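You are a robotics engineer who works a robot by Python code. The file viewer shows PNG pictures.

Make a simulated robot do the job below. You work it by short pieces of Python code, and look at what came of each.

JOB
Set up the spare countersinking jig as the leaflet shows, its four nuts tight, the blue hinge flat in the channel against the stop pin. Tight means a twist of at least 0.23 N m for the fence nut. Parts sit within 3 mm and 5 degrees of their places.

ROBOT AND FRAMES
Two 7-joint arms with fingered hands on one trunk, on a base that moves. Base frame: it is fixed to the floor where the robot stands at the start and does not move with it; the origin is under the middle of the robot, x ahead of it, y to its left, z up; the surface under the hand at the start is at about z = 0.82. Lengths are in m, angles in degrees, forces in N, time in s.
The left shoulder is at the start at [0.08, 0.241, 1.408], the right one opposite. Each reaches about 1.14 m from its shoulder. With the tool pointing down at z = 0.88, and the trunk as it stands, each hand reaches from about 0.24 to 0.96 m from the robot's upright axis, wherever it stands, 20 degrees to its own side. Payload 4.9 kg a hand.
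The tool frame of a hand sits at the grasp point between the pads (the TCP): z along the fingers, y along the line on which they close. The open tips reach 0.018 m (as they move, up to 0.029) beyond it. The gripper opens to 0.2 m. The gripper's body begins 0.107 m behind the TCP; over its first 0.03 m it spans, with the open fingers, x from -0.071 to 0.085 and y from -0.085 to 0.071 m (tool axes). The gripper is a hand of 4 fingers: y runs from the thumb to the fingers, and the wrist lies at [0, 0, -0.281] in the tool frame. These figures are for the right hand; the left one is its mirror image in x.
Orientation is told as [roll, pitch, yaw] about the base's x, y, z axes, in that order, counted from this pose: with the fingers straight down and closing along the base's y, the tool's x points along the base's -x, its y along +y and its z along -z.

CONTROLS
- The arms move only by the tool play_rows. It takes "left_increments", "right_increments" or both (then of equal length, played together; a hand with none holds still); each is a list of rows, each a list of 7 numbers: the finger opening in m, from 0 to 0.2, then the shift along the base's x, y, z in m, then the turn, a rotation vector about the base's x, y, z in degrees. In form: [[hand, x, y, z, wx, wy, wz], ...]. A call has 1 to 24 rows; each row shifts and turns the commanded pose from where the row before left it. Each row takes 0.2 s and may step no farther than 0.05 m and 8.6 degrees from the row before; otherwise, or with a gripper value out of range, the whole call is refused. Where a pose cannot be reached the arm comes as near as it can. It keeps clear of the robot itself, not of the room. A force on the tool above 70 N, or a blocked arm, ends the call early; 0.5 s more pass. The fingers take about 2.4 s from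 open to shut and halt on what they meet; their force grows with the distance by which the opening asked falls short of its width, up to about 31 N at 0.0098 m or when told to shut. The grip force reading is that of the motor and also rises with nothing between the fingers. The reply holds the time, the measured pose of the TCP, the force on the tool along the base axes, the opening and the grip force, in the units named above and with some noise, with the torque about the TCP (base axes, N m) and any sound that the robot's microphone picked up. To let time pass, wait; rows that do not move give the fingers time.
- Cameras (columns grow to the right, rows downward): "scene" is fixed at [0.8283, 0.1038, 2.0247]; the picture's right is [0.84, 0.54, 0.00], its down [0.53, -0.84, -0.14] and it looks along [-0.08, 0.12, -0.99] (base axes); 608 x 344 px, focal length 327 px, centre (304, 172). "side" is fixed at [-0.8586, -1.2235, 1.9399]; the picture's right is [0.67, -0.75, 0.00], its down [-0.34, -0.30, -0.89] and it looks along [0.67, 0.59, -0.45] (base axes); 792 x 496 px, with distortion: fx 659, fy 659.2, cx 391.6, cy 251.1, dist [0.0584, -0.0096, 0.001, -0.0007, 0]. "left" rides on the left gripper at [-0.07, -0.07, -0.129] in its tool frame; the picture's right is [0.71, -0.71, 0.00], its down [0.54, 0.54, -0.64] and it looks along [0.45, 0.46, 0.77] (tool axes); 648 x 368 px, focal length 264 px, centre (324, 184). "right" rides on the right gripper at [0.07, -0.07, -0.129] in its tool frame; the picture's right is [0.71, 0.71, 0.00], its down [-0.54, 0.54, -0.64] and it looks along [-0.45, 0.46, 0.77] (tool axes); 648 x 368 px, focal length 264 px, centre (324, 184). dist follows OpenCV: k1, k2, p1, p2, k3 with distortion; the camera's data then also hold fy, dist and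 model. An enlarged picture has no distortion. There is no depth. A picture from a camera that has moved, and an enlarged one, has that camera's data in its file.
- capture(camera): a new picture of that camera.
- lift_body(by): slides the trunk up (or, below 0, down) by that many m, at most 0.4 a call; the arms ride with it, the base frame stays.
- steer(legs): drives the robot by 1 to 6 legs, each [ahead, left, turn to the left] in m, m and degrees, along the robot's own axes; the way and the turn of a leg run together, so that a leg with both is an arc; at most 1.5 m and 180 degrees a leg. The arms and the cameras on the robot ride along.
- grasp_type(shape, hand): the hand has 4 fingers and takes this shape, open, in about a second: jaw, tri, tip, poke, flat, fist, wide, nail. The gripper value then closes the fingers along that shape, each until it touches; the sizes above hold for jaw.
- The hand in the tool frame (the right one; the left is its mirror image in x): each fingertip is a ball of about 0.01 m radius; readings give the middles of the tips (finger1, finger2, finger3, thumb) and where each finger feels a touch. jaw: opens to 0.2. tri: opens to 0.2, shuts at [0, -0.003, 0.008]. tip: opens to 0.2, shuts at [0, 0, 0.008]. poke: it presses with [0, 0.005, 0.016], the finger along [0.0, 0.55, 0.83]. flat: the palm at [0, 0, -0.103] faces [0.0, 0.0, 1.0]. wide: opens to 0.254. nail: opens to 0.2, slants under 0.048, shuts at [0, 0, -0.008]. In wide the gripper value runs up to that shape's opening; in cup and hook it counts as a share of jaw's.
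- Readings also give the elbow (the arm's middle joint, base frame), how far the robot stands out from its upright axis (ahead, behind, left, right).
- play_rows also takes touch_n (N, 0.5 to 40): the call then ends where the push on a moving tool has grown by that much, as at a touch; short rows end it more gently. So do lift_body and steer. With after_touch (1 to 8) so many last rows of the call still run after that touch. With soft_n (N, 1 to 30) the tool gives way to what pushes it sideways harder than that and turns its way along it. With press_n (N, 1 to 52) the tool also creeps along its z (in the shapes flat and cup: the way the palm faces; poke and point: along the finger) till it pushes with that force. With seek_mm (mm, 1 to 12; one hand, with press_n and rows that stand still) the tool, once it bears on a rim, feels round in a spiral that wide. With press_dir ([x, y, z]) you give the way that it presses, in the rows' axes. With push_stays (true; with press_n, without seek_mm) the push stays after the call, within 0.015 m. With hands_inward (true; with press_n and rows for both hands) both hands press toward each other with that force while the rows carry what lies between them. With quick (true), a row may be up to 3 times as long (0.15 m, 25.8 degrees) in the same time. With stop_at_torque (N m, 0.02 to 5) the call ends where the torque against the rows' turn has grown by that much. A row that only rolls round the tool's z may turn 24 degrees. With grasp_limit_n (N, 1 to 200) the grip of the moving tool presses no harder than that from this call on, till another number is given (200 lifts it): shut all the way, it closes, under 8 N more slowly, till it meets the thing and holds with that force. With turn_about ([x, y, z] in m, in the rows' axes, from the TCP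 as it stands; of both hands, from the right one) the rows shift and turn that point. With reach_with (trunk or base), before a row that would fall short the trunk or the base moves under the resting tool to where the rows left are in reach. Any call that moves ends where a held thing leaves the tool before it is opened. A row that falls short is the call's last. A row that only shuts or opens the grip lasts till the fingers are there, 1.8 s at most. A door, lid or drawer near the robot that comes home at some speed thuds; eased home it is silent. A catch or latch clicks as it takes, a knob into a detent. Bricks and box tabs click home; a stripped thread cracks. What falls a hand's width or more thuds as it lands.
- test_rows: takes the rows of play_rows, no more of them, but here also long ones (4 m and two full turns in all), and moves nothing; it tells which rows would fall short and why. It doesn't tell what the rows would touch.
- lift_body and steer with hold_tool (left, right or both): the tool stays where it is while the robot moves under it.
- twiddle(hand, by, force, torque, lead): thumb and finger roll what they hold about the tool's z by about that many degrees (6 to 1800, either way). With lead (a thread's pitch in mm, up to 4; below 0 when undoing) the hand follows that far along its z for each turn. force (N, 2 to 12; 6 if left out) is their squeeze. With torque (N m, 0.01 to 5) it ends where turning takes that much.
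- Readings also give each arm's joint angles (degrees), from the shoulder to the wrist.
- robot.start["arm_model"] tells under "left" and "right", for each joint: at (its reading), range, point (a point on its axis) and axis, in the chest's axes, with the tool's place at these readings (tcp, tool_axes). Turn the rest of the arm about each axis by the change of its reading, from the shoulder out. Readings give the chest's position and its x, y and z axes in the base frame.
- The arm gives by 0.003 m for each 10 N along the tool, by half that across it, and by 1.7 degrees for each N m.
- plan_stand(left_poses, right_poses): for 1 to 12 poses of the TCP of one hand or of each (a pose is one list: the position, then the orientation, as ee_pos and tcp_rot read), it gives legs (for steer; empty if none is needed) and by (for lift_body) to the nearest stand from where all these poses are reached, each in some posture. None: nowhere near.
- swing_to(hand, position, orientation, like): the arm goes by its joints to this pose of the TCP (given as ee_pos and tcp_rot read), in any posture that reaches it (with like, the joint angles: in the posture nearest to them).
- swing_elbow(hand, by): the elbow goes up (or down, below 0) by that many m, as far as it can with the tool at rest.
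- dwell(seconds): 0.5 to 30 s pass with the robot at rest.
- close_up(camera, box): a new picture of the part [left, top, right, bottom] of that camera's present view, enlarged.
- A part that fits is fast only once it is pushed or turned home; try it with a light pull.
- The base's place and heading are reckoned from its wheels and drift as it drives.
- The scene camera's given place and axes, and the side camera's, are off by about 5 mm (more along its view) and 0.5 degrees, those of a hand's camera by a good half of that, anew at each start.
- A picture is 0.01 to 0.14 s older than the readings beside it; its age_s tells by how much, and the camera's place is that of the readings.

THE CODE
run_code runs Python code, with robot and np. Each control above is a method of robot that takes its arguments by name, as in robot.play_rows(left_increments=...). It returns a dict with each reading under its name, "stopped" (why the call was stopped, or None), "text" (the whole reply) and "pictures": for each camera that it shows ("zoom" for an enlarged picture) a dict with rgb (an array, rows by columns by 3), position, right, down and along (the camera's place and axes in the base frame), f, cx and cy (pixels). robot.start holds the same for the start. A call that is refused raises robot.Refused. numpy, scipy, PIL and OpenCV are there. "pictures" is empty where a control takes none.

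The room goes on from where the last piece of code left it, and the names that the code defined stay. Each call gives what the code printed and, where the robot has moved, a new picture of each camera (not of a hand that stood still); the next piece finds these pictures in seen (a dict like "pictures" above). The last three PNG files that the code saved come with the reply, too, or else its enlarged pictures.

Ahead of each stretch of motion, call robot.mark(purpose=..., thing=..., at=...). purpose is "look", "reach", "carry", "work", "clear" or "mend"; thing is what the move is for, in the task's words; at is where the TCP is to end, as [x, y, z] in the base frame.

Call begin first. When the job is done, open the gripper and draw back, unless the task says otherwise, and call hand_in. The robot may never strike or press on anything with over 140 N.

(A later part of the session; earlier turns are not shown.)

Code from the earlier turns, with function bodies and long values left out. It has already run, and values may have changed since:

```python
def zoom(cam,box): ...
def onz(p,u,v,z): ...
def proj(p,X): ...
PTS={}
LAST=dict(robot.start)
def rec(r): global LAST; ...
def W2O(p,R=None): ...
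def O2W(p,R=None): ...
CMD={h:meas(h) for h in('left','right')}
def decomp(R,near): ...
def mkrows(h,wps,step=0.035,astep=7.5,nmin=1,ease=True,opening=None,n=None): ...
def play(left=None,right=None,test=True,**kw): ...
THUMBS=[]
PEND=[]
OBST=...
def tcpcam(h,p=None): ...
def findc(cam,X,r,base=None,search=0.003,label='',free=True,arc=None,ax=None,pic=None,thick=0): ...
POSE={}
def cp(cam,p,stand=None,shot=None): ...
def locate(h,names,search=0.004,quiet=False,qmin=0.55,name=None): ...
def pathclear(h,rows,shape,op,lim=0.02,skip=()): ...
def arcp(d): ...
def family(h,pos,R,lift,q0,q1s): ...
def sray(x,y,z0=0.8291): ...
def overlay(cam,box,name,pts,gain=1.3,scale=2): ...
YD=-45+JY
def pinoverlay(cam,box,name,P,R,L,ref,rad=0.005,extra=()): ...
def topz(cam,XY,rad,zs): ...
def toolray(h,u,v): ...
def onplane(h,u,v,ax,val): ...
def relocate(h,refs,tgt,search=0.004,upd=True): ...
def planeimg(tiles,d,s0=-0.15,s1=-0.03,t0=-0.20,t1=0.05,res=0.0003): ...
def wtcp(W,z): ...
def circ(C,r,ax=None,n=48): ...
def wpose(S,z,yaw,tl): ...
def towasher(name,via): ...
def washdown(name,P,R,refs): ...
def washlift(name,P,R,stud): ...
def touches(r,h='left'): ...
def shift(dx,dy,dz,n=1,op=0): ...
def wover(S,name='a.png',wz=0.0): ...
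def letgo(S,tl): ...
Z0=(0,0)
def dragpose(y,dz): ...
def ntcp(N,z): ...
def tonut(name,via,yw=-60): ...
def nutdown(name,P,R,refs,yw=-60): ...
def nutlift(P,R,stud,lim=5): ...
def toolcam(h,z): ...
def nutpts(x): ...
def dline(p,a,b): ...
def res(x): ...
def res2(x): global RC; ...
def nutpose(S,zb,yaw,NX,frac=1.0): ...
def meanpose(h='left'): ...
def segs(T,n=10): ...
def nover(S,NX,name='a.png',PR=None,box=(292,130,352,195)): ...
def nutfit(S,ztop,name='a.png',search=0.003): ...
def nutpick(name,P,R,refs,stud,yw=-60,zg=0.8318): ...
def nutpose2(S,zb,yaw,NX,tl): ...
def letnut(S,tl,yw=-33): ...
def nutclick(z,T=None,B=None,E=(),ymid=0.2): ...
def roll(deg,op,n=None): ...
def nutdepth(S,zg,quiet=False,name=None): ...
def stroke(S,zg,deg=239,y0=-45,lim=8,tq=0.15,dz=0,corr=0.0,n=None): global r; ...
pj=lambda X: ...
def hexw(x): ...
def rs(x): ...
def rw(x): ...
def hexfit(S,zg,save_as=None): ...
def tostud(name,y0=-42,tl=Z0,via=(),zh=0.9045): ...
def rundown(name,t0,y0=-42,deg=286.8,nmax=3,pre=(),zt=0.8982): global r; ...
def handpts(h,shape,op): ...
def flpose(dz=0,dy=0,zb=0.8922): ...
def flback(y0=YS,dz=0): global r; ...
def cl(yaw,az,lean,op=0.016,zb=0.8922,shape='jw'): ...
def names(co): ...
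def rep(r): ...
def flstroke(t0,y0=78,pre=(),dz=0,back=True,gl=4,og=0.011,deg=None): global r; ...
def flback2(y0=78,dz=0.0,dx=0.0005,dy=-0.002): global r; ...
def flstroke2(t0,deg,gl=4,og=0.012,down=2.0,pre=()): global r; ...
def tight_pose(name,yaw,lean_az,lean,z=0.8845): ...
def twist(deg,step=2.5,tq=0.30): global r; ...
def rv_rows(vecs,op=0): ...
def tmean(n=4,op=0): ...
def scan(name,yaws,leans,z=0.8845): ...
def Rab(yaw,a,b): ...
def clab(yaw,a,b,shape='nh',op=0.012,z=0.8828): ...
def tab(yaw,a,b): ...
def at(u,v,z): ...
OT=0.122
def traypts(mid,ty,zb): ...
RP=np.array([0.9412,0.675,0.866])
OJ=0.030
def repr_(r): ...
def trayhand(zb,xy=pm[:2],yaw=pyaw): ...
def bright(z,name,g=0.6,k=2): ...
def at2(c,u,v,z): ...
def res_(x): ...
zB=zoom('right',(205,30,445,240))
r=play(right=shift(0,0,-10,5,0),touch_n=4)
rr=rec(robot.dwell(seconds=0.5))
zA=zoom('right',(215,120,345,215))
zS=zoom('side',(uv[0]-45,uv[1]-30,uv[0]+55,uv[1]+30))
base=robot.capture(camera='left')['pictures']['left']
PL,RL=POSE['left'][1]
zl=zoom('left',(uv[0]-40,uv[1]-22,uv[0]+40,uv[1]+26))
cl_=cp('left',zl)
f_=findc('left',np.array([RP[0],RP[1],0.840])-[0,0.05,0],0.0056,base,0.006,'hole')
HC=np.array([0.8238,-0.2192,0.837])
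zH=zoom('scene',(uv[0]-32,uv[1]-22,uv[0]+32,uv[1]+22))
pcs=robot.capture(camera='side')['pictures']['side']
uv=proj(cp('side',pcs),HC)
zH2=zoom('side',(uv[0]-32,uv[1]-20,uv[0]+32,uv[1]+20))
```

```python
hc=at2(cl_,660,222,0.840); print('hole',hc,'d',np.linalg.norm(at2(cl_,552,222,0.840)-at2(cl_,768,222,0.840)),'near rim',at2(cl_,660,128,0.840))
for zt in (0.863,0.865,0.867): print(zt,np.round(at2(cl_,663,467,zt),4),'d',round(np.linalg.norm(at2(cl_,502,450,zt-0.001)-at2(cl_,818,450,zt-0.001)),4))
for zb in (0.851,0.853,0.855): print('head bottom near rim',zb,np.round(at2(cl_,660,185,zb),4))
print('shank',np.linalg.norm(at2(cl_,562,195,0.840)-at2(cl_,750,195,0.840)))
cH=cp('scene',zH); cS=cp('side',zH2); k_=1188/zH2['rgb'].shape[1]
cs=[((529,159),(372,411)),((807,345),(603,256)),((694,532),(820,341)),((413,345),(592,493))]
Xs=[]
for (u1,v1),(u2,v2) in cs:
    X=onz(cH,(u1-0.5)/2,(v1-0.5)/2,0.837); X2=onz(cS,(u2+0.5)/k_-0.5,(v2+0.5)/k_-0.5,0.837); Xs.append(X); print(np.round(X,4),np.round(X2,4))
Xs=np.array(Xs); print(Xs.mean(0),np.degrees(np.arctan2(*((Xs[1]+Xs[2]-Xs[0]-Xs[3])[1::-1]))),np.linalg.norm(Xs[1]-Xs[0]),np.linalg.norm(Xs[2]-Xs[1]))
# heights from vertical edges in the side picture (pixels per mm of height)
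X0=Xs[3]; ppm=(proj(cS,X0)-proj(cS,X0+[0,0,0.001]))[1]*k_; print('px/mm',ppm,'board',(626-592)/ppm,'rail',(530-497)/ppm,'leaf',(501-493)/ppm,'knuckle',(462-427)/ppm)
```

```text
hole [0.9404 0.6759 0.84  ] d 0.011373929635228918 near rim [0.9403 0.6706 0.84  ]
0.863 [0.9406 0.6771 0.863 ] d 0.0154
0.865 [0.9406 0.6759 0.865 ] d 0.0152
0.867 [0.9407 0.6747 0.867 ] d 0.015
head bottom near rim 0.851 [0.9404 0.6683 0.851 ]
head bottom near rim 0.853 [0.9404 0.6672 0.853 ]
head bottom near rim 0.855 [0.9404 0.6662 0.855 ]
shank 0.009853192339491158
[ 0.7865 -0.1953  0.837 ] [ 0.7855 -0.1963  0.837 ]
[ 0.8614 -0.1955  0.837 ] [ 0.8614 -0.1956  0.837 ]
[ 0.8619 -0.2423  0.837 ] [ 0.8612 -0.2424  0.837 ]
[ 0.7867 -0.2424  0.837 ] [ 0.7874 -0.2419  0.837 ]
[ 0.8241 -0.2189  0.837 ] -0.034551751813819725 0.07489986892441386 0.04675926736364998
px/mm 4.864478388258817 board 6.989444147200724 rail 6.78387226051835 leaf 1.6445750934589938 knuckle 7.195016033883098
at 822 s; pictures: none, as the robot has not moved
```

```python
HC=np.array([0.824,-0.219,0.837]); HY=-90.0; OH=0.095
robot.mark(purpose='clear',thing='tray',at=list(W2O([0.526,0.21,0.93])))
r=play(right=[[OT,0,0,0,0,0,0]],test=False); repr_(r)
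P0_,R0_=O2W(*CMD['right']); yw,tl=decomp(R0_,0)
rowsR=mkrows('right',[(P0_+[0,0,0.032],yw,tl,OT),((0.555,0.16,0.945),-12,tl*0.6,OT),((0.66,-0.02,0.955),-45,Z0,0.11),((0.79,-0.18,0.925),-82,Z0,OH),((HC[0],HC[1],0.875),HY,Z0,OH)],step=0.04,astep=8.3,ease='soft')
OBST['tray']=(np.array([0.5265,0.219,0.8711]),OBST['tray'][1],OBST['tray'][2])
print(len(rowsR),pathclear('right',rowsR,'tip',None,0.02))
d_=W2O([-0.0036,0.0015,0])-W2O([0,0,0])
rowsL=[[OJ,d_[0]*f,d_[1]*f,-0.0392*g,0,0,0] for f,g in ((0.4,0.1),(0.4,0.22),(0.2,0.26),(0,0.2),(0,0.13),(0,0.09))]
print(robot.test_rows(right_increments=rowsR)['text'])
zA=zoom('right',(205,30,445,240)); bright(zA,'a.png',0.8)
```

```text
823.1 None F [-0.1, -0.5, -0.4] [0.42, 0.02, 0.02] T [0.01, -0.02, 0.01] [0.5286, 0.2178, 0.884] [0.4, -6.5, -2.1] op 0.1219 0.0 
    [[0.1456, -0.0004, -0.0131], [0.0002, 0.0711, 0.008], [-0.1468, -0.0007, -0.0125], [-0.0001, -0.0707, 0.0076]] 
    None
17 {('tray', 'tip'): (8.3, 0), ('ext', 'tip'): (18.9, 0)}
every row is in reach
right fingertips at the last pose, as now bent (base frame): [[0.822, -0.076, 0.887], [0.892, -0.222, 0.866], [0.82, -0.368, 0.888], [0.75, -0.221, 0.866]]
at 823 s; pictures: scene, right, side, a.png
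```

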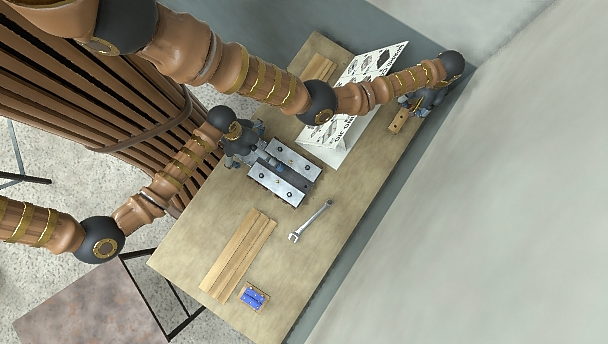

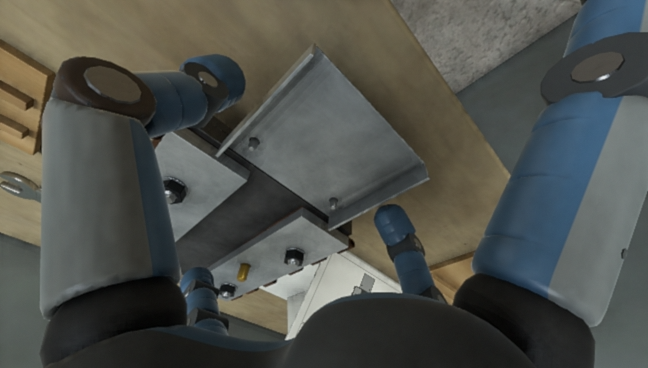

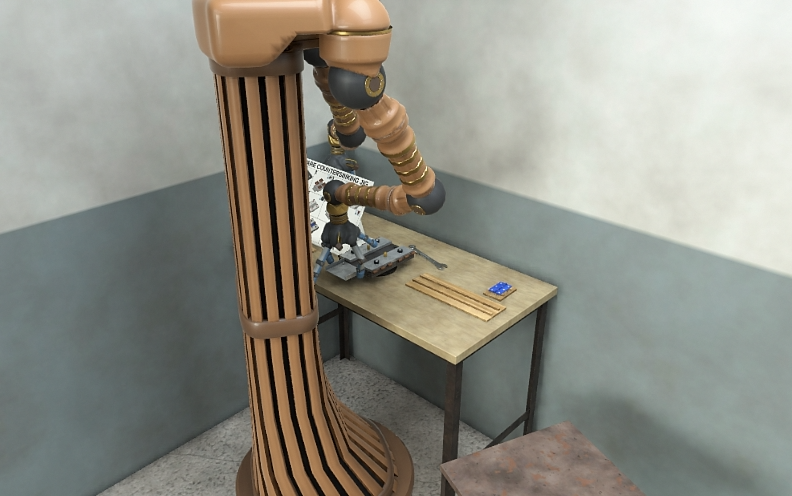

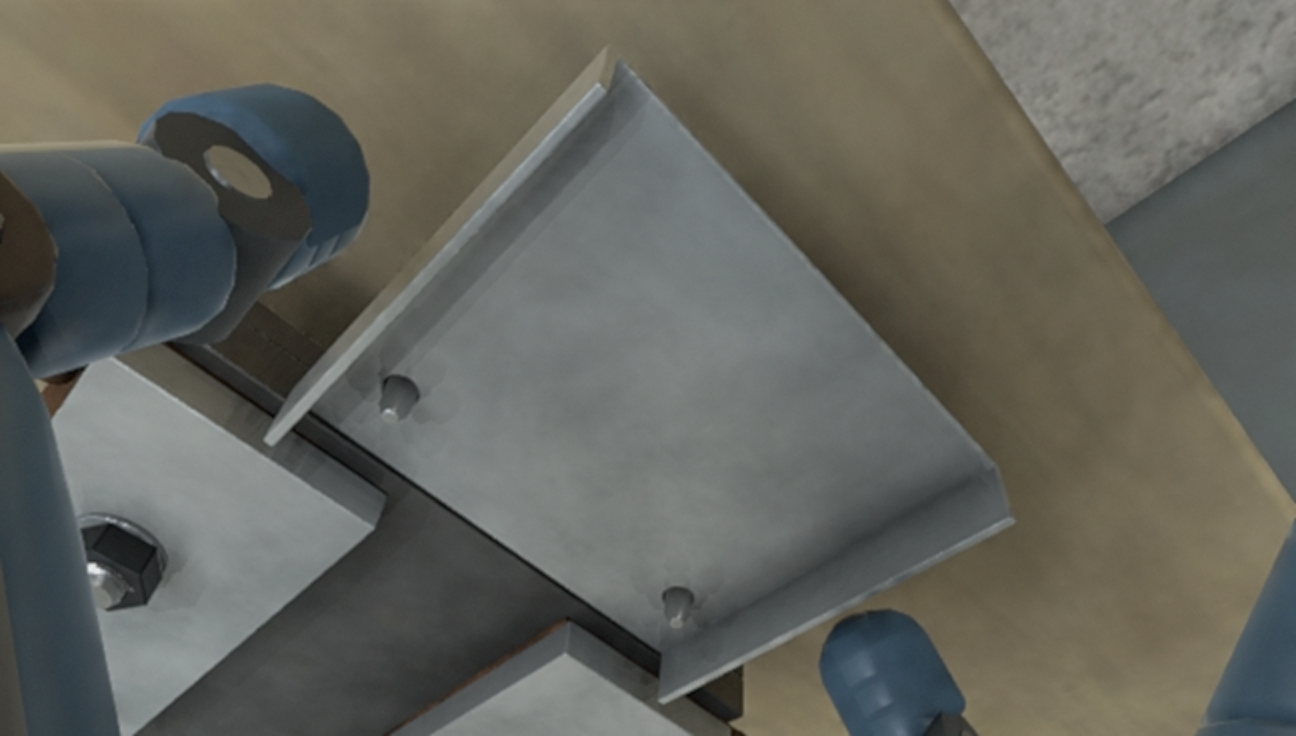

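```python
robot.mark(purpose='reach',thing='red stop pin',at=list(W2O([0.9375,0.6765,0.867])))
r=play(left=rowsL,right=rowsR); rep(r); repr_(r); print(r['right_joint angles'],r['right_elbow'])
POSE.pop('left',None); base=robot.capture(camera='left')['pictures']['left']; POSE['left']=(LAST['t'],O2W(*tcpcam('left',base))); PL,RL=POSE['left'][1]; print(PL)
uv=proj(cp('left',base),np.array([0.9405,0.6759,0.858])); zl=zoom('left',(uv[0]-50,uv[1]-30,uv[0]+50,uv[1]+30)); cl_=cp('left',zl); im=bright(zl,'a.png',0.7)
print(proj(cl_,np.array([PL[0],PL[1],0.865]))*2+0.5)
POSE.pop('right',None); base=robot.capture(camera='right')['pictures']['right']; POSE['right']=(LAST['t'],O2W(*tcpcam('right',base))); PR,RR=POSE['right'][1]; print(PR,decomp(RR,HY))
uv=proj(cp('right',base),HC); zr=zoom('right',(uv[0]-85,uv[1]-55,uv[0]+85,uv[1]+55)); cr_=cp('right',zr); bright(zr,'b.png',0.9)
```

```text
827.0 None F [0.4, -0.1, 0.1] T [0.02, 0.0, -0.03] [0.9465, 0.6721, 0.866] [-0.5, 0.2, -47.2] op 0.0305 0.0 
    [[-0.0249, -0.0008, 0.0079], [0.0006, 0.0255, 0.0077], [0.025, 0.0002, 0.0077], [0.0005, -0.0255, 0.0084]] 
    None
827.0 None F [-0.3, 0.6, -0.7] None T [0.01, 0.04, 0.01] [0.8225, -0.2207, 0.8756] [-0.4, 0.0, -90.3] op 0.0942 0.0 
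    [[0.144, 0.0001, -0.0111], [0.0006, 0.0569, 0.0074], [-0.1468, -0.0007, -0.0125], [0.0003, -0.0567, 0.0081]] 
    None
[1.9, 42.2, -76.9, 56.9, 42.8, -74.1, 22.6] [0.4508, -0.3423, 1.3021]
[0.9387 0.6756 0.8671]
[683.8576 444.6712]
[ 0.8241 -0.2199  0.876 ] (np.float64(-89.76886835422185), array([-0.1892,  0.4577]))
at 827 s; pictures: scene, right, left, side, a.png, b.png
```

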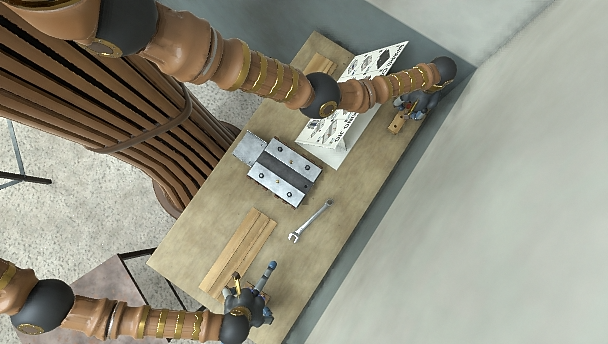

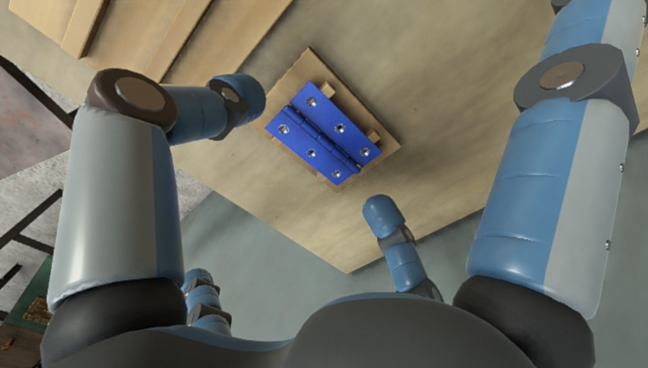

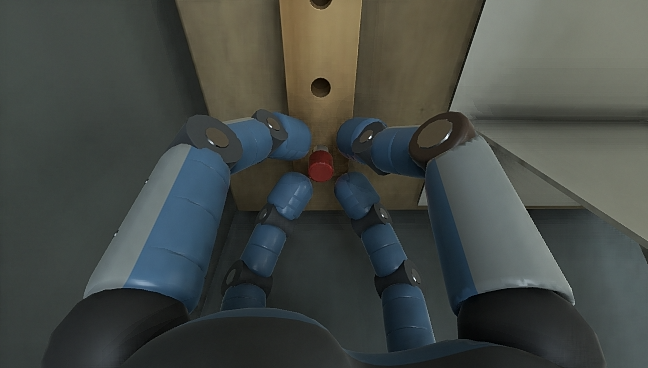

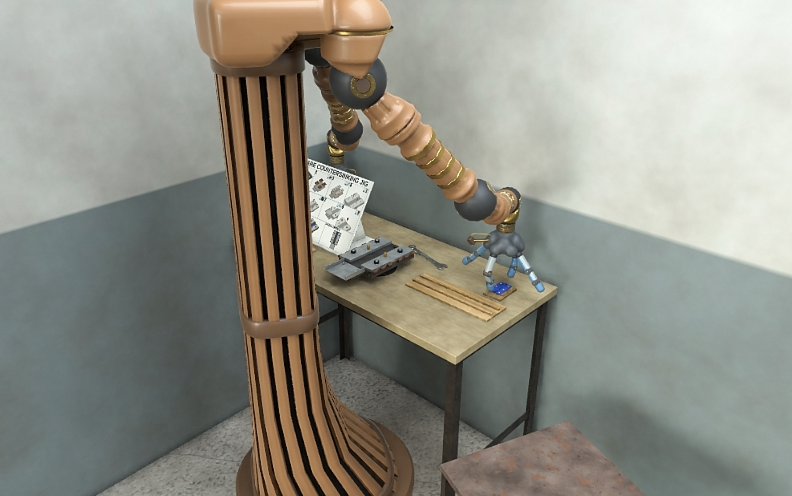

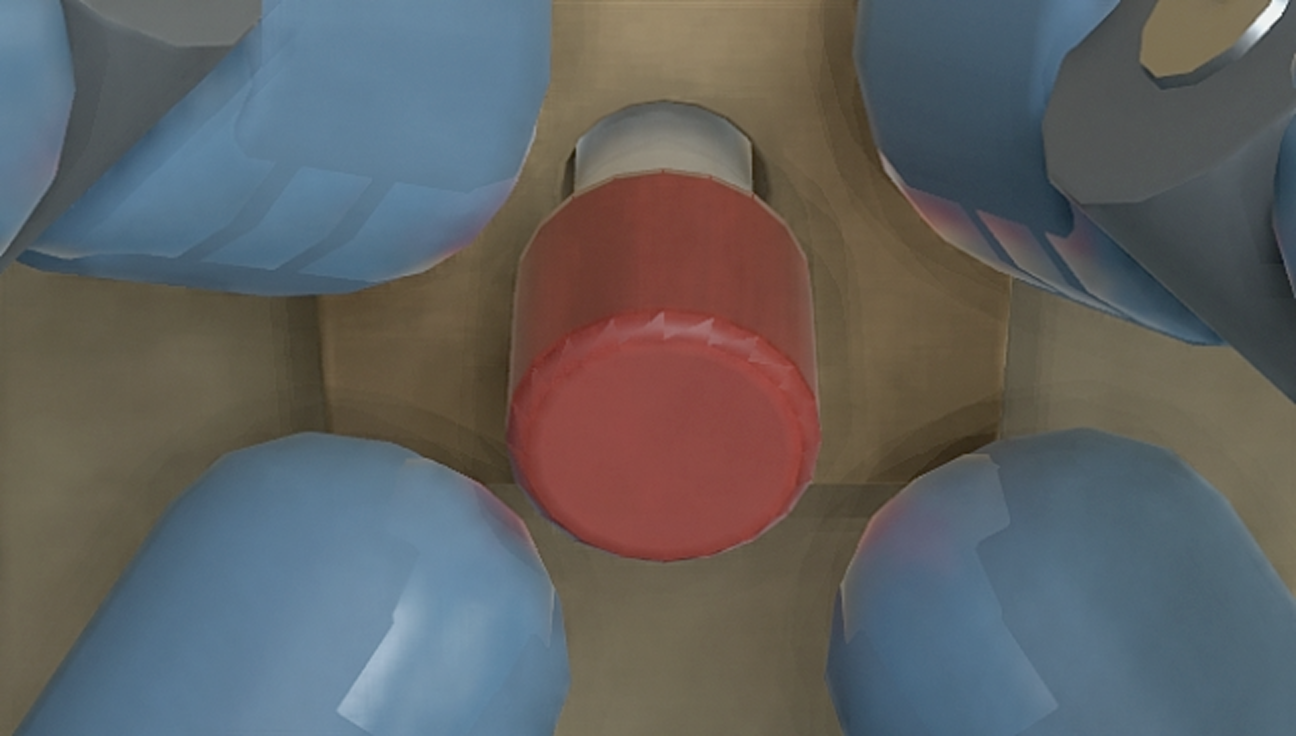

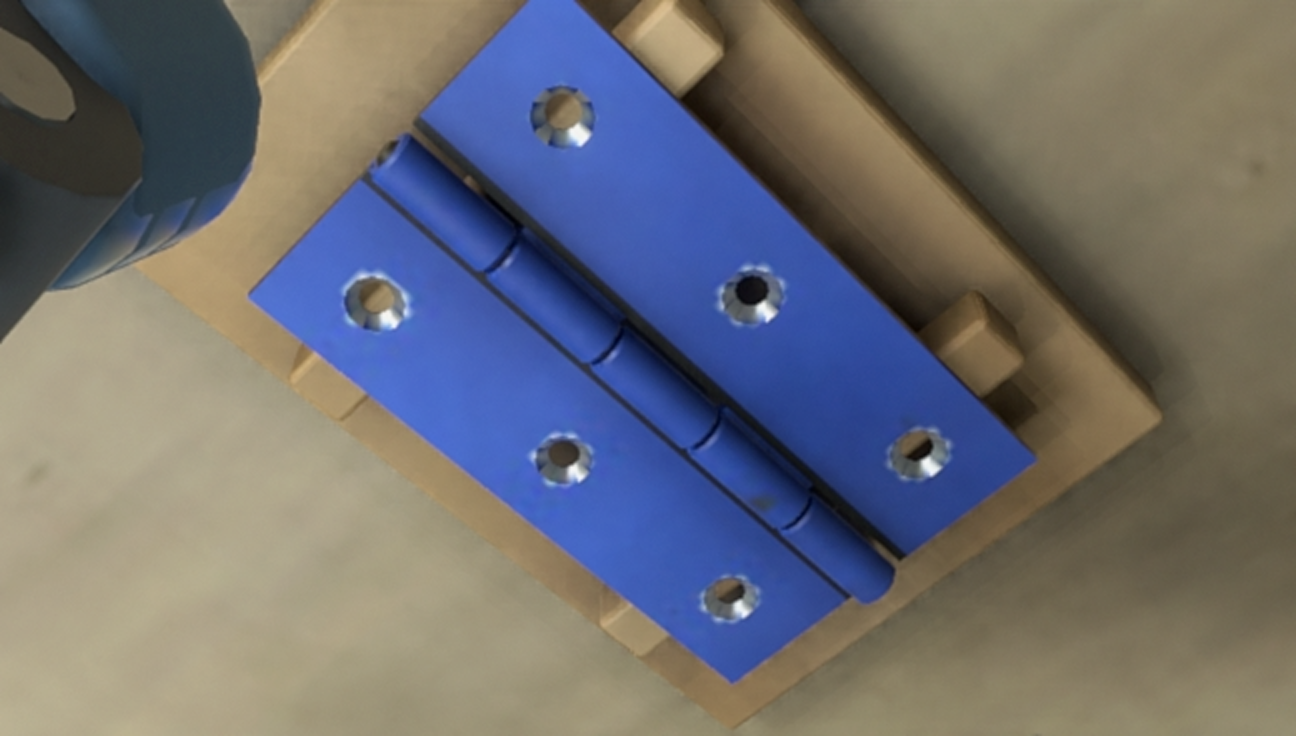

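```python
r=play(left=shift(1.2,0.1,0,1,0.024)+[[0,0,0,0,0,0,0]]*2,grasp_limit_n=7,test=False); rep(r)
if r['left_finger_force']>3 and r['left_opening']>0.009:
    robot.mark(purpose='carry',thing='red stop pin',at=list(W2O([0.774,0.2116,0.893])))
    r=play(left=shift(0,0,5,1,0)+shift(0,0,9,1,0)+shift(0,0,16,1,0)+[[0,0,0,0,0,0,0]]); rep(r)
POSE.pop('left',None); base=robot.capture(camera='left')['pictures']['left']; POSE['left']=(LAST['t'],O2W(*tcpcam('left',base))); PL,RL=POSE['left'][1]
uv=proj(cp('left',base),PL+RL[:,2]*0.018); zl=zoom('left',(uv[0]-50,uv[1]-30,uv[0]+50,uv[1]+30)); cl_=cp('left',zl); im=bright(zl,'a.png',0.7)
H6=np.array([at2(cr_,u,v,0.837) for u,v in ((563,117),(752,295),(919,453),(377,301),(564,459),(731,598))]); print(np.round(H6,4))
C3=np.array([at2(cr_,u,v,0.837) for u,v in ((249,296),(733,684),(1036,461))]); print(np.round(C3,4),np.linalg.norm(C3[1]-C3[0]),np.linalg.norm(C3[2]-C3[1]))
print('centre',H6.mean(0),(C3[0]+C3[2])/2,'yaw',np.degrees(np.arctan2(*((H6[2]+H6[5]-H6[0]-H6[3])[1::-1]))),'hand',PR)
for zk in (0.838,0.839,0.840): print(zk,at2(cr_,388,153,zk))
print('board',at2(cr_,1161,418,0.8265),at2(cr_,737,728,0.8265),at2(cr_,133,265,0.8265))
```

```text
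828.7 None F [0.0, -0.4, 0.2] T [0.02, 0.01, -0.02] [0.9464, 0.6731, 0.8673] [-0.5, 0.2, -47.2] op 0.0117 7.0 
    [[-0.0176, 0.0003, 0.0084], [0.0004, 0.0154, 0.0076], [0.0135, 0.0, 0.0074], [0.0003, -0.0147, 0.0083]] 
    [[-0.0089, -0.0002, 0.008], [-0.0015, 0.0076, 0.0083], [0.0072, -0.0002, 0.0083], [-0.0013, -0.0079, 0.0083]]
829.8 None F [0.7, -0.6, -1.4] T [-0.04, 0.0, -0.02] [0.9486, 0.6724, 0.8981] [-0.5, 0.2, -47.2] op 0.0117 6.5 
    [[-0.0176, 0.0003, 0.0084], [0.0004, 0.0154, 0.0076], [0.0135, 0.0, 0.0074], [0.0003, -0.0147, 0.0083]] 
    [[-0.0089, 0.0, 0.0083], [-0.0015, 0.0083, 0.0077], [0.0065, 0.0, 0.008], [-0.0007, -0.008, 0.0076]]
[[ 0.798  -0.2051  0.837 ]
 [ 0.8254 -0.205   0.837 ]
 [ 0.853  -0.2049  0.837 ]
 [ 0.7981 -0.2337  0.837 ]
 [ 0.8256 -0.234   0.837 ]
 [ 0.8533 -0.234   0.837 ]]
[[ 0.7882 -0.243   0.837 ]
 [ 0.8633 -0.2431  0.837 ]
 [ 0.8631 -0.1962  0.837 ]] 0.07515102065383357 0.04691380853643323
centre [ 0.8256 -0.2195  0.837 ] [ 0.8256 -0.2196  0.837 ] yaw -0.05928794208911895 hand [ 0.8241 -0.2199  0.876 ]
0.838 [ 0.7881 -0.2198  0.838 ]
0.839 [ 0.7879 -0.2194  0.839 ]
0.84 [ 0.7877 -0.219   0.84  ]
board [ 0.8752 -0.185   0.8265] [ 0.8761 -0.2539  0.8265] [ 0.7788 -0.2549  0.8265]
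at 830 s; pictures: scene, left, side, a.png
```

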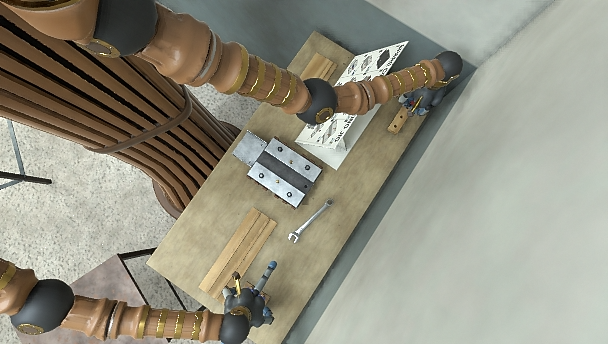

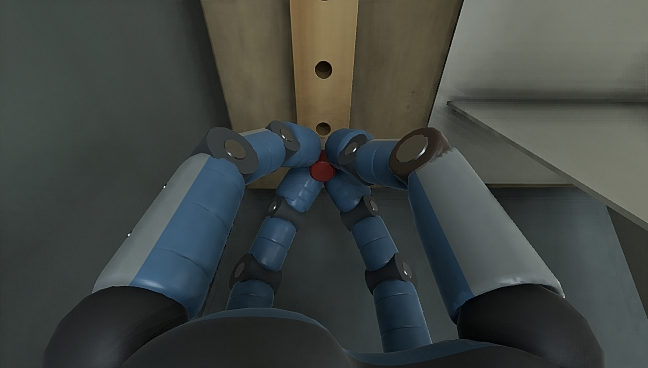

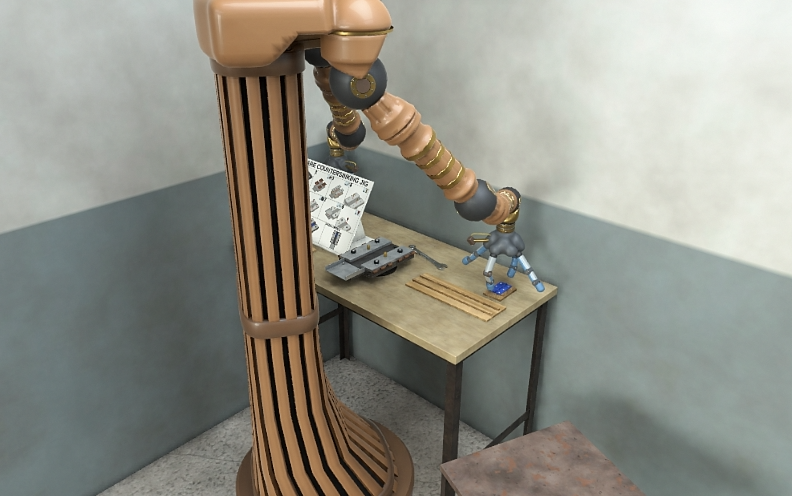

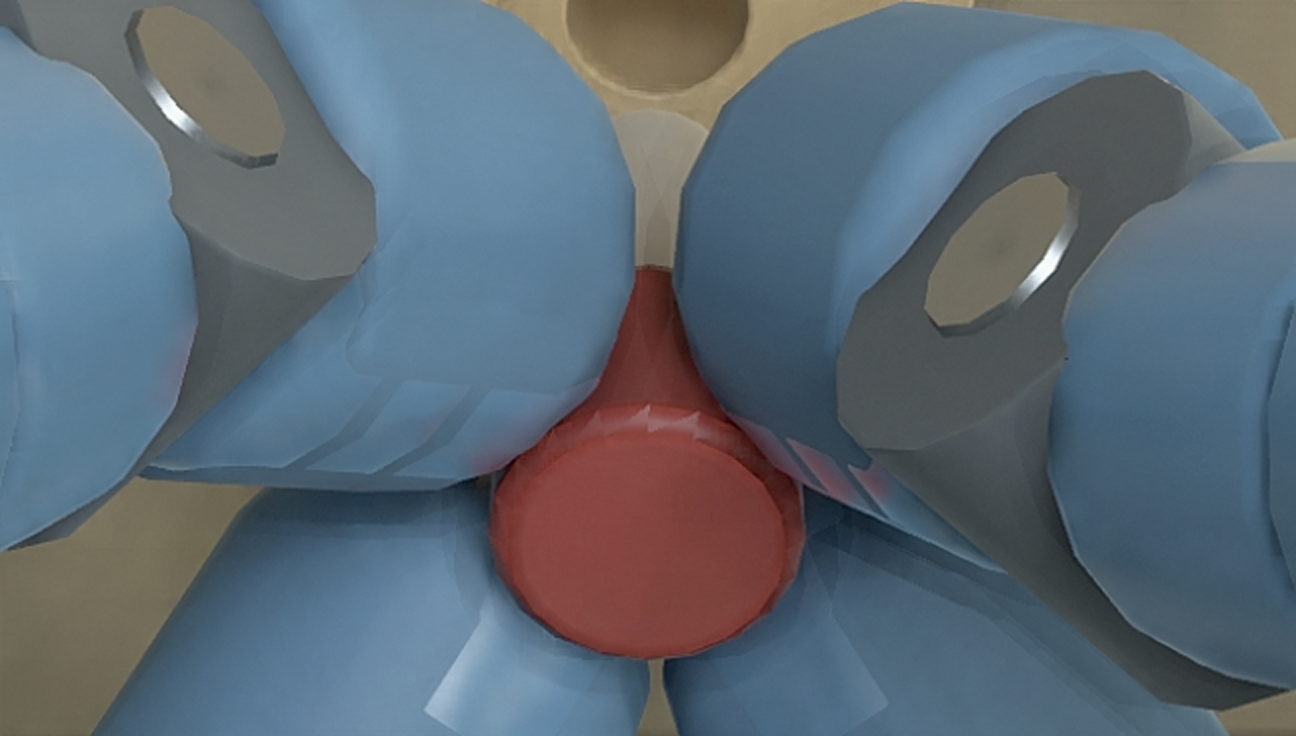

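```python
def tool_ray(c,u,v,zt,P,Rw):
    "point of the ray at tool z = zt, in the tool frame"
    d=c['along']+c['right']*((u-0.5)/2-c['cx'])/c['f']+c['down']*((v-0.5)/2-c['cy'])/c['f']; o_=Rw.T@(c['position']-P); d=Rw.T@d
    return o_+d*(zt-o_[2])/d[2]
for zt in (0.001,0.002,0.003): print('top',np.round(tool_ray(cl_,648,541,zt,PL,RL)*1000,2),'d',np.linalg.norm(tool_ray(cl_,491,523,zt+0.001,PL,RL)-tool_ray(cl_,805,523,zt+0.001,PL,RL)))
u_=np.array([1,1,0])/np.sqrt(2)
for zt in (0.035,0.037,0.039,0.041): print('tip',np.round((tool_ray(cl_,663,110,zt,PL,RL)+u_*0.0042)*1000,2))
HS=PTS['hS'].copy(); PL0=O2W(*CMD['left'])[0]
rowsL=mkrows('left',[((0.938,0.63,0.945),YD,Z0,0),((0.92,0.42,0.965),YD,Z0,0),((0.862,0.255,0.965),YD,Z0,0),((0.785,0.214,0.94),YD,Z0,0),((HS[0],HS[1],0.917),YD,Z0,0)],step=0.038,astep=8,ease='soft')
print(len(rowsL),pathclear('left',rowsL,'jw',0.012,0.03))
d_=W2O([0.0015,0.0004,0])-W2O([0,0,0]); OH=0.084
rowsR=[[OH,d_[0]*f,d_[1]*f,-0.0275*g,0,0,0] for f,g in ((0.4,0.1),(0.4,0.22),(0.2,0.26),(0,0.2),(0,0.13),(0,0.09))]
r=play(left=rowsL,right=rowsR); rep(r); repr_(r); print(r['left_joint angles'],r['left_elbow'])
P,Rw=locate('left',['sFL','sFR','sNL','sNR','hS'],0.005); PEND.clear()
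base=robot.capture(camera='left')['pictures']['left']; uv=proj(cp('left',base),P+Rw[:,2]*0.025); zl=zoom('left',(uv[0]-55,uv[1]-38,uv[0]+55,uv[1]+28)); cl_=cp('left',zl); bright(zl,'a.png',0.6)
POSE.pop('right',None); base=robot.capture(camera='right')['pictures']['right']; POSE['right']=(LAST['t'],O2W(*tcpcam('right',base))); PR,RR=POSE['right'][1]; print(PR,decomp(RR,HY))
uv=proj(cp('right',base),HC); zr=zoom('right',(uv[0]-105,uv[1]-70,uv[0]+105,uv[1]+70)); cr_=cp('right',zr); bright(zr,'b.png',0.9); THUMBS.clear()
```

```text
top [-0.88 -0.94  1.  ] d 0.0156666531457382
top [-0.35 -0.4   2.  ] d 0.015787881398602502
top [0.18 0.15 3.  ] d 0.015909109651466816
tip [-0.82 -1.89 35.  ]
tip [-0.02 -1.07 37.  ]
tip [ 0.79 -0.25 39.  ]
tip [ 1.6   0.56 41.  ]
17 {('red', 'tip'): (18.1, 0), ('farwall', 'palm'): (19.1, 2), ('leaflet', 'palm'): (29.2, 10), ('barR', 'tip'): (24.2, 16), ('barL', 'tip'): (24.2, 16), ('leaves', 'tip'): (25.0, 16)}
833.6 None F [-0.9, 0.3, -0.3] T [-0.02, 0.01, 0.01] [0.7776, 0.2091, 0.9193] [-0.5, 0.3, -47.2] op 0.0117 7.3 
    [[-0.0176, 0.0003, 0.0084], [0.0004, 0.0154, 0.0076], [0.0135, 0.0, 0.0074], [0.0003, -0.0147, 0.0083]] 
    [[-0.0092, -0.0008, 0.0081], [-0.0009, 0.008, 0.0076], [0.007, 0.0002, 0.0081], [-0.0003, -0.008, 0.0083]]
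833.6 None F [0.0, -0.4, 0.1] None T [0.05, -0.02, 0.0] [0.824, -0.2205, 0.8465] [-0.3, -0.2, -90.1] op 0.0823 0.0 
    [[0.1429, 0.0004, -0.0108], [-0.0002, 0.0525, 0.0085], [-0.1468, -0.0007, -0.0125], [0.0008, -0.0522, 0.0077]] 
    None
[2.8, -18.1, 23.8, 113.9, 7.4, -97.4, 52.0] [0.3657, 0.2706, 1.1907]
locate [('sFR', 1.0), ('sNR', 0.89)] P [0.7747 0.2104 0.9198] -cmd [ 0.85 -1.24  2.79] shot [ 1.21 -1.39  0.72] sd [0.23 0.22 0.31] res [-0.5 -0.6  0.3  0.5]
[ 0.8256 -0.2183  0.8462] (np.float64(-89.68229902271409), array([-0.1707,  0.3405]))
at 834 s; pictures: scene, right, left, side, a.png, b.png
```

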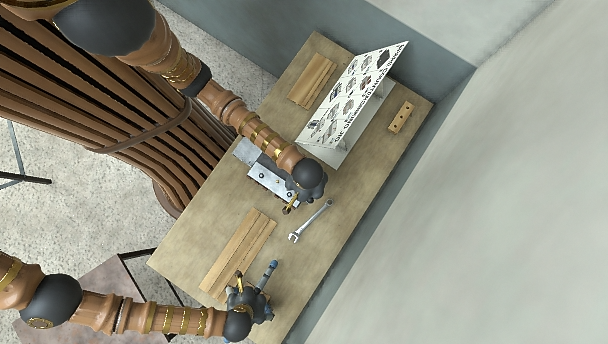

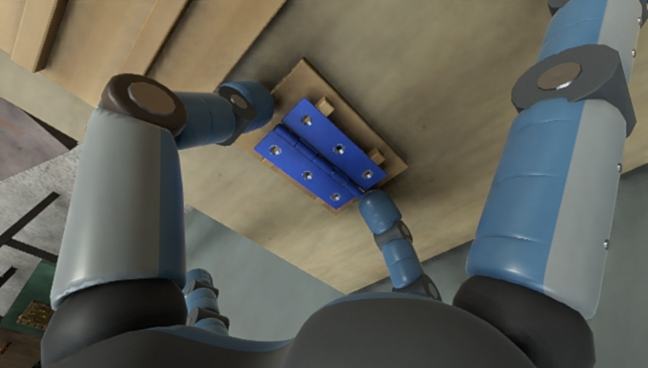

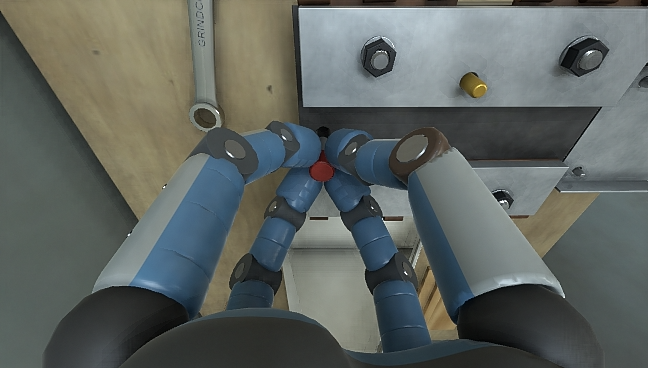

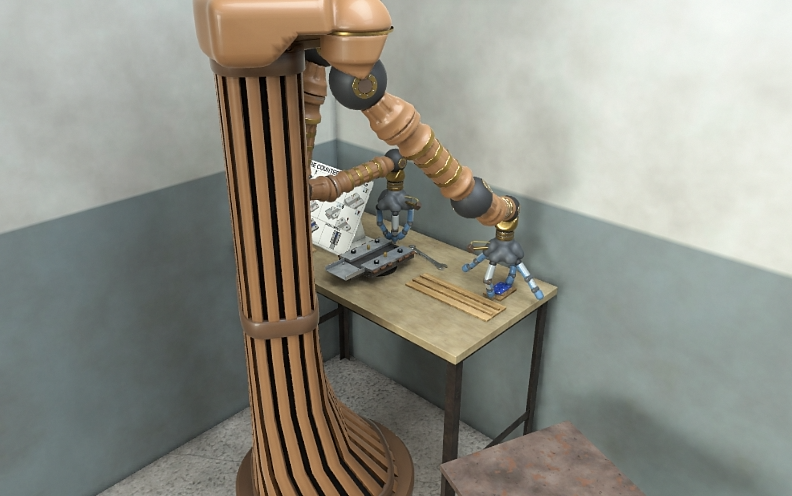

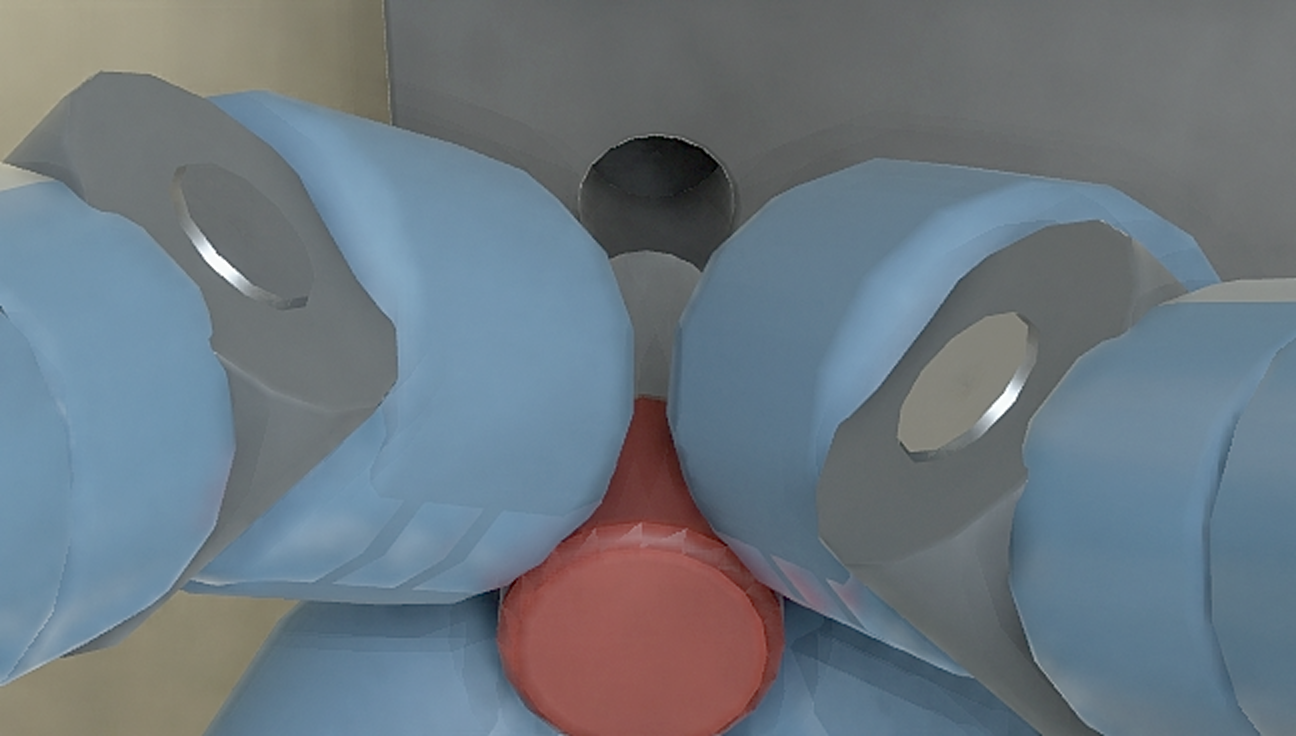

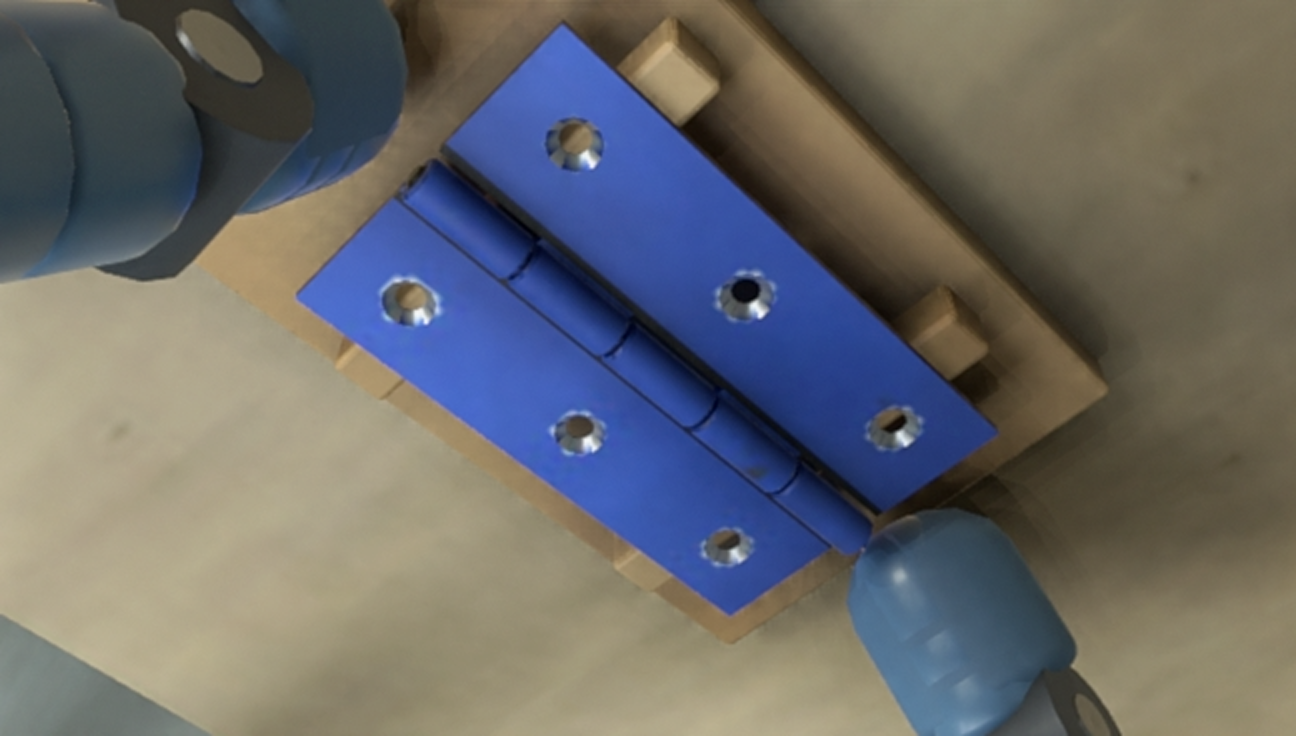

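```python
hs=at2(cl_,658,201,0.8653); print('hole',hs,HS,'d',np.linalg.norm(at2(cl_,579,201,0.8653)-at2(cl_,737,201,0.8653)))
tip=P+Rw@np.array([0.0003,-0.0006,0.038]); top=P+Rw@np.array([-0.0003,-0.0004,0.002]); print('tip',tip,'top',top,decomp(Rw,YD))
print('tip rim seen',[np.round(tool_ray(cl_,650,250,zt,P,Rw)*1000+u_*4.2,2) for zt in (0.037,0.039)])
C4=np.array([at2(cr_,u,v,0.837) for u,v in ((297,296),(731,616),(999,433),(563,22))]); print(np.round(C4,4),np.linalg.norm(C4[1]-C4[0]),np.linalg.norm(C4[2]-C4[3]),np.linalg.norm(C4[2]-C4[1]),np.linalg.norm(C4[3]-C4[0]),np.linalg.norm(C4[2]-C4[0]))
print('centre',C4.mean(0),'hand',PR,'ball',PR+RR[:,2]*0.008)
```

```text
hole [0.7738 0.2113 0.8653] [0.7739 0.2116 0.8652] d 0.010918690045800103
tip [0.7738 0.2102 0.8818] top [0.7746 0.2099 0.9178] (np.float64(-46.61846473420189), array([-0.0702,  0.4273]))
tip rim seen [array([-0.69, -0.79, 37.  ]), array([ 0.11,  0.03, 39.  ])]
[[ 0.7878 -0.2411  0.837 ]
 [ 0.8623 -0.241   0.837 ]
 [ 0.862  -0.1944  0.837 ]
 [ 0.7874 -0.1946  0.837 ]] 0.07454684708324553 0.07451532588734404 0.04658156680183406 0.046523950672531726 0.08764985222798831
centre [ 0.8249 -0.2178  0.837 ] hand [ 0.8256 -0.2183  0.8462] ball [ 0.8255 -0.2183  0.8382]
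at 834 s; pictures: none, as the robot has not moved
```

```python
robot.mark(purpose='carry',thing='red stop pin',at=list(W2O([0.774,0.2116,0.893])))
rowsL=shift(0.1,0.8,-3,1,0)+shift(0,0.3,-5,1,0)+shift(0,0,-4,1,0)+shift(0,0,-1.5,1,0)+[[0,0,0,0,0,0,0]]*2
r=play(left=rowsL,right=[[0,0,0,0,0,0,0]]*6,grasp_limit_n=9); rep(r); repr_(r)
P,Rw=locate('left',['sFR','sNR','sNL'],0.004); PEND.clear()
base=robot.capture(camera='left')['pictures']['left']; uv=proj(cp('left',base),P+Rw[:,2]*0.03); zl=zoom('left',(uv[0]-45,uv[1]-26,uv[0]+45,uv[1]+26)); cl_=cp('left',zl); bright(zl,'a.png',0.6)
print('tip',P+Rw@np.array([0.0001,-0.0004,0.038]))
POSE.pop('right',None); zr=zoom('right',(215,85,425,225)); bright(zr,'b.png',0.9); THUMBS.clear()
```

```text
835.2 None F [1.2, 0.0, -0.8] T [0.01, 0.03, 0.0] [0.7787, 0.2109, 0.906] [-0.5, 0.2, -47.2] op 0.0118 8.7 
    [[-0.0165, -0.0001, 0.008], [0.0004, 0.0154, 0.0076], [0.0135, 0.0, 0.0074], [0.0003, -0.0147, 0.0083]] 
    [[-0.0094, 0.0, 0.0082], [-0.0007, 0.0082, 0.0082], [0.0068, 0.0, 0.0081], [-0.0009, -0.008, 0.0081]]
835.2 None F [0.6, -0.2, -0.2] [0.22, 0.45, 0.11] T [0.04, -0.08, 0.02] [0.8242, -0.2205, 0.8462] [-0.2, -0.2, -90.1] op 0.0774 8.6 
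    [[0.1244, 0.0002, 0.0016], [0.0002, 0.0501, 0.0085], [-0.123, -0.0001, 0.0033], [0.0002, -0.0478, 0.0081]] 
    [None, [-0.0005, 0.0491, 0.0199], None, [0.0, -0.051, 0.019]]
locate [('sFR', 1.0), ('sNR', 0.9)] P [0.7761 0.2119 0.9061] -cmd [ 2.11 -0.79  2.61] shot [ 0.65 -1.38  0.14] sd [0.21 0.21 0.29] res [-0.2 -0.9  0.1  0.7]
tip [0.7754 0.2117 0.8681]
at 835 s; pictures: scene, right, left, side, a.png, b.png
```

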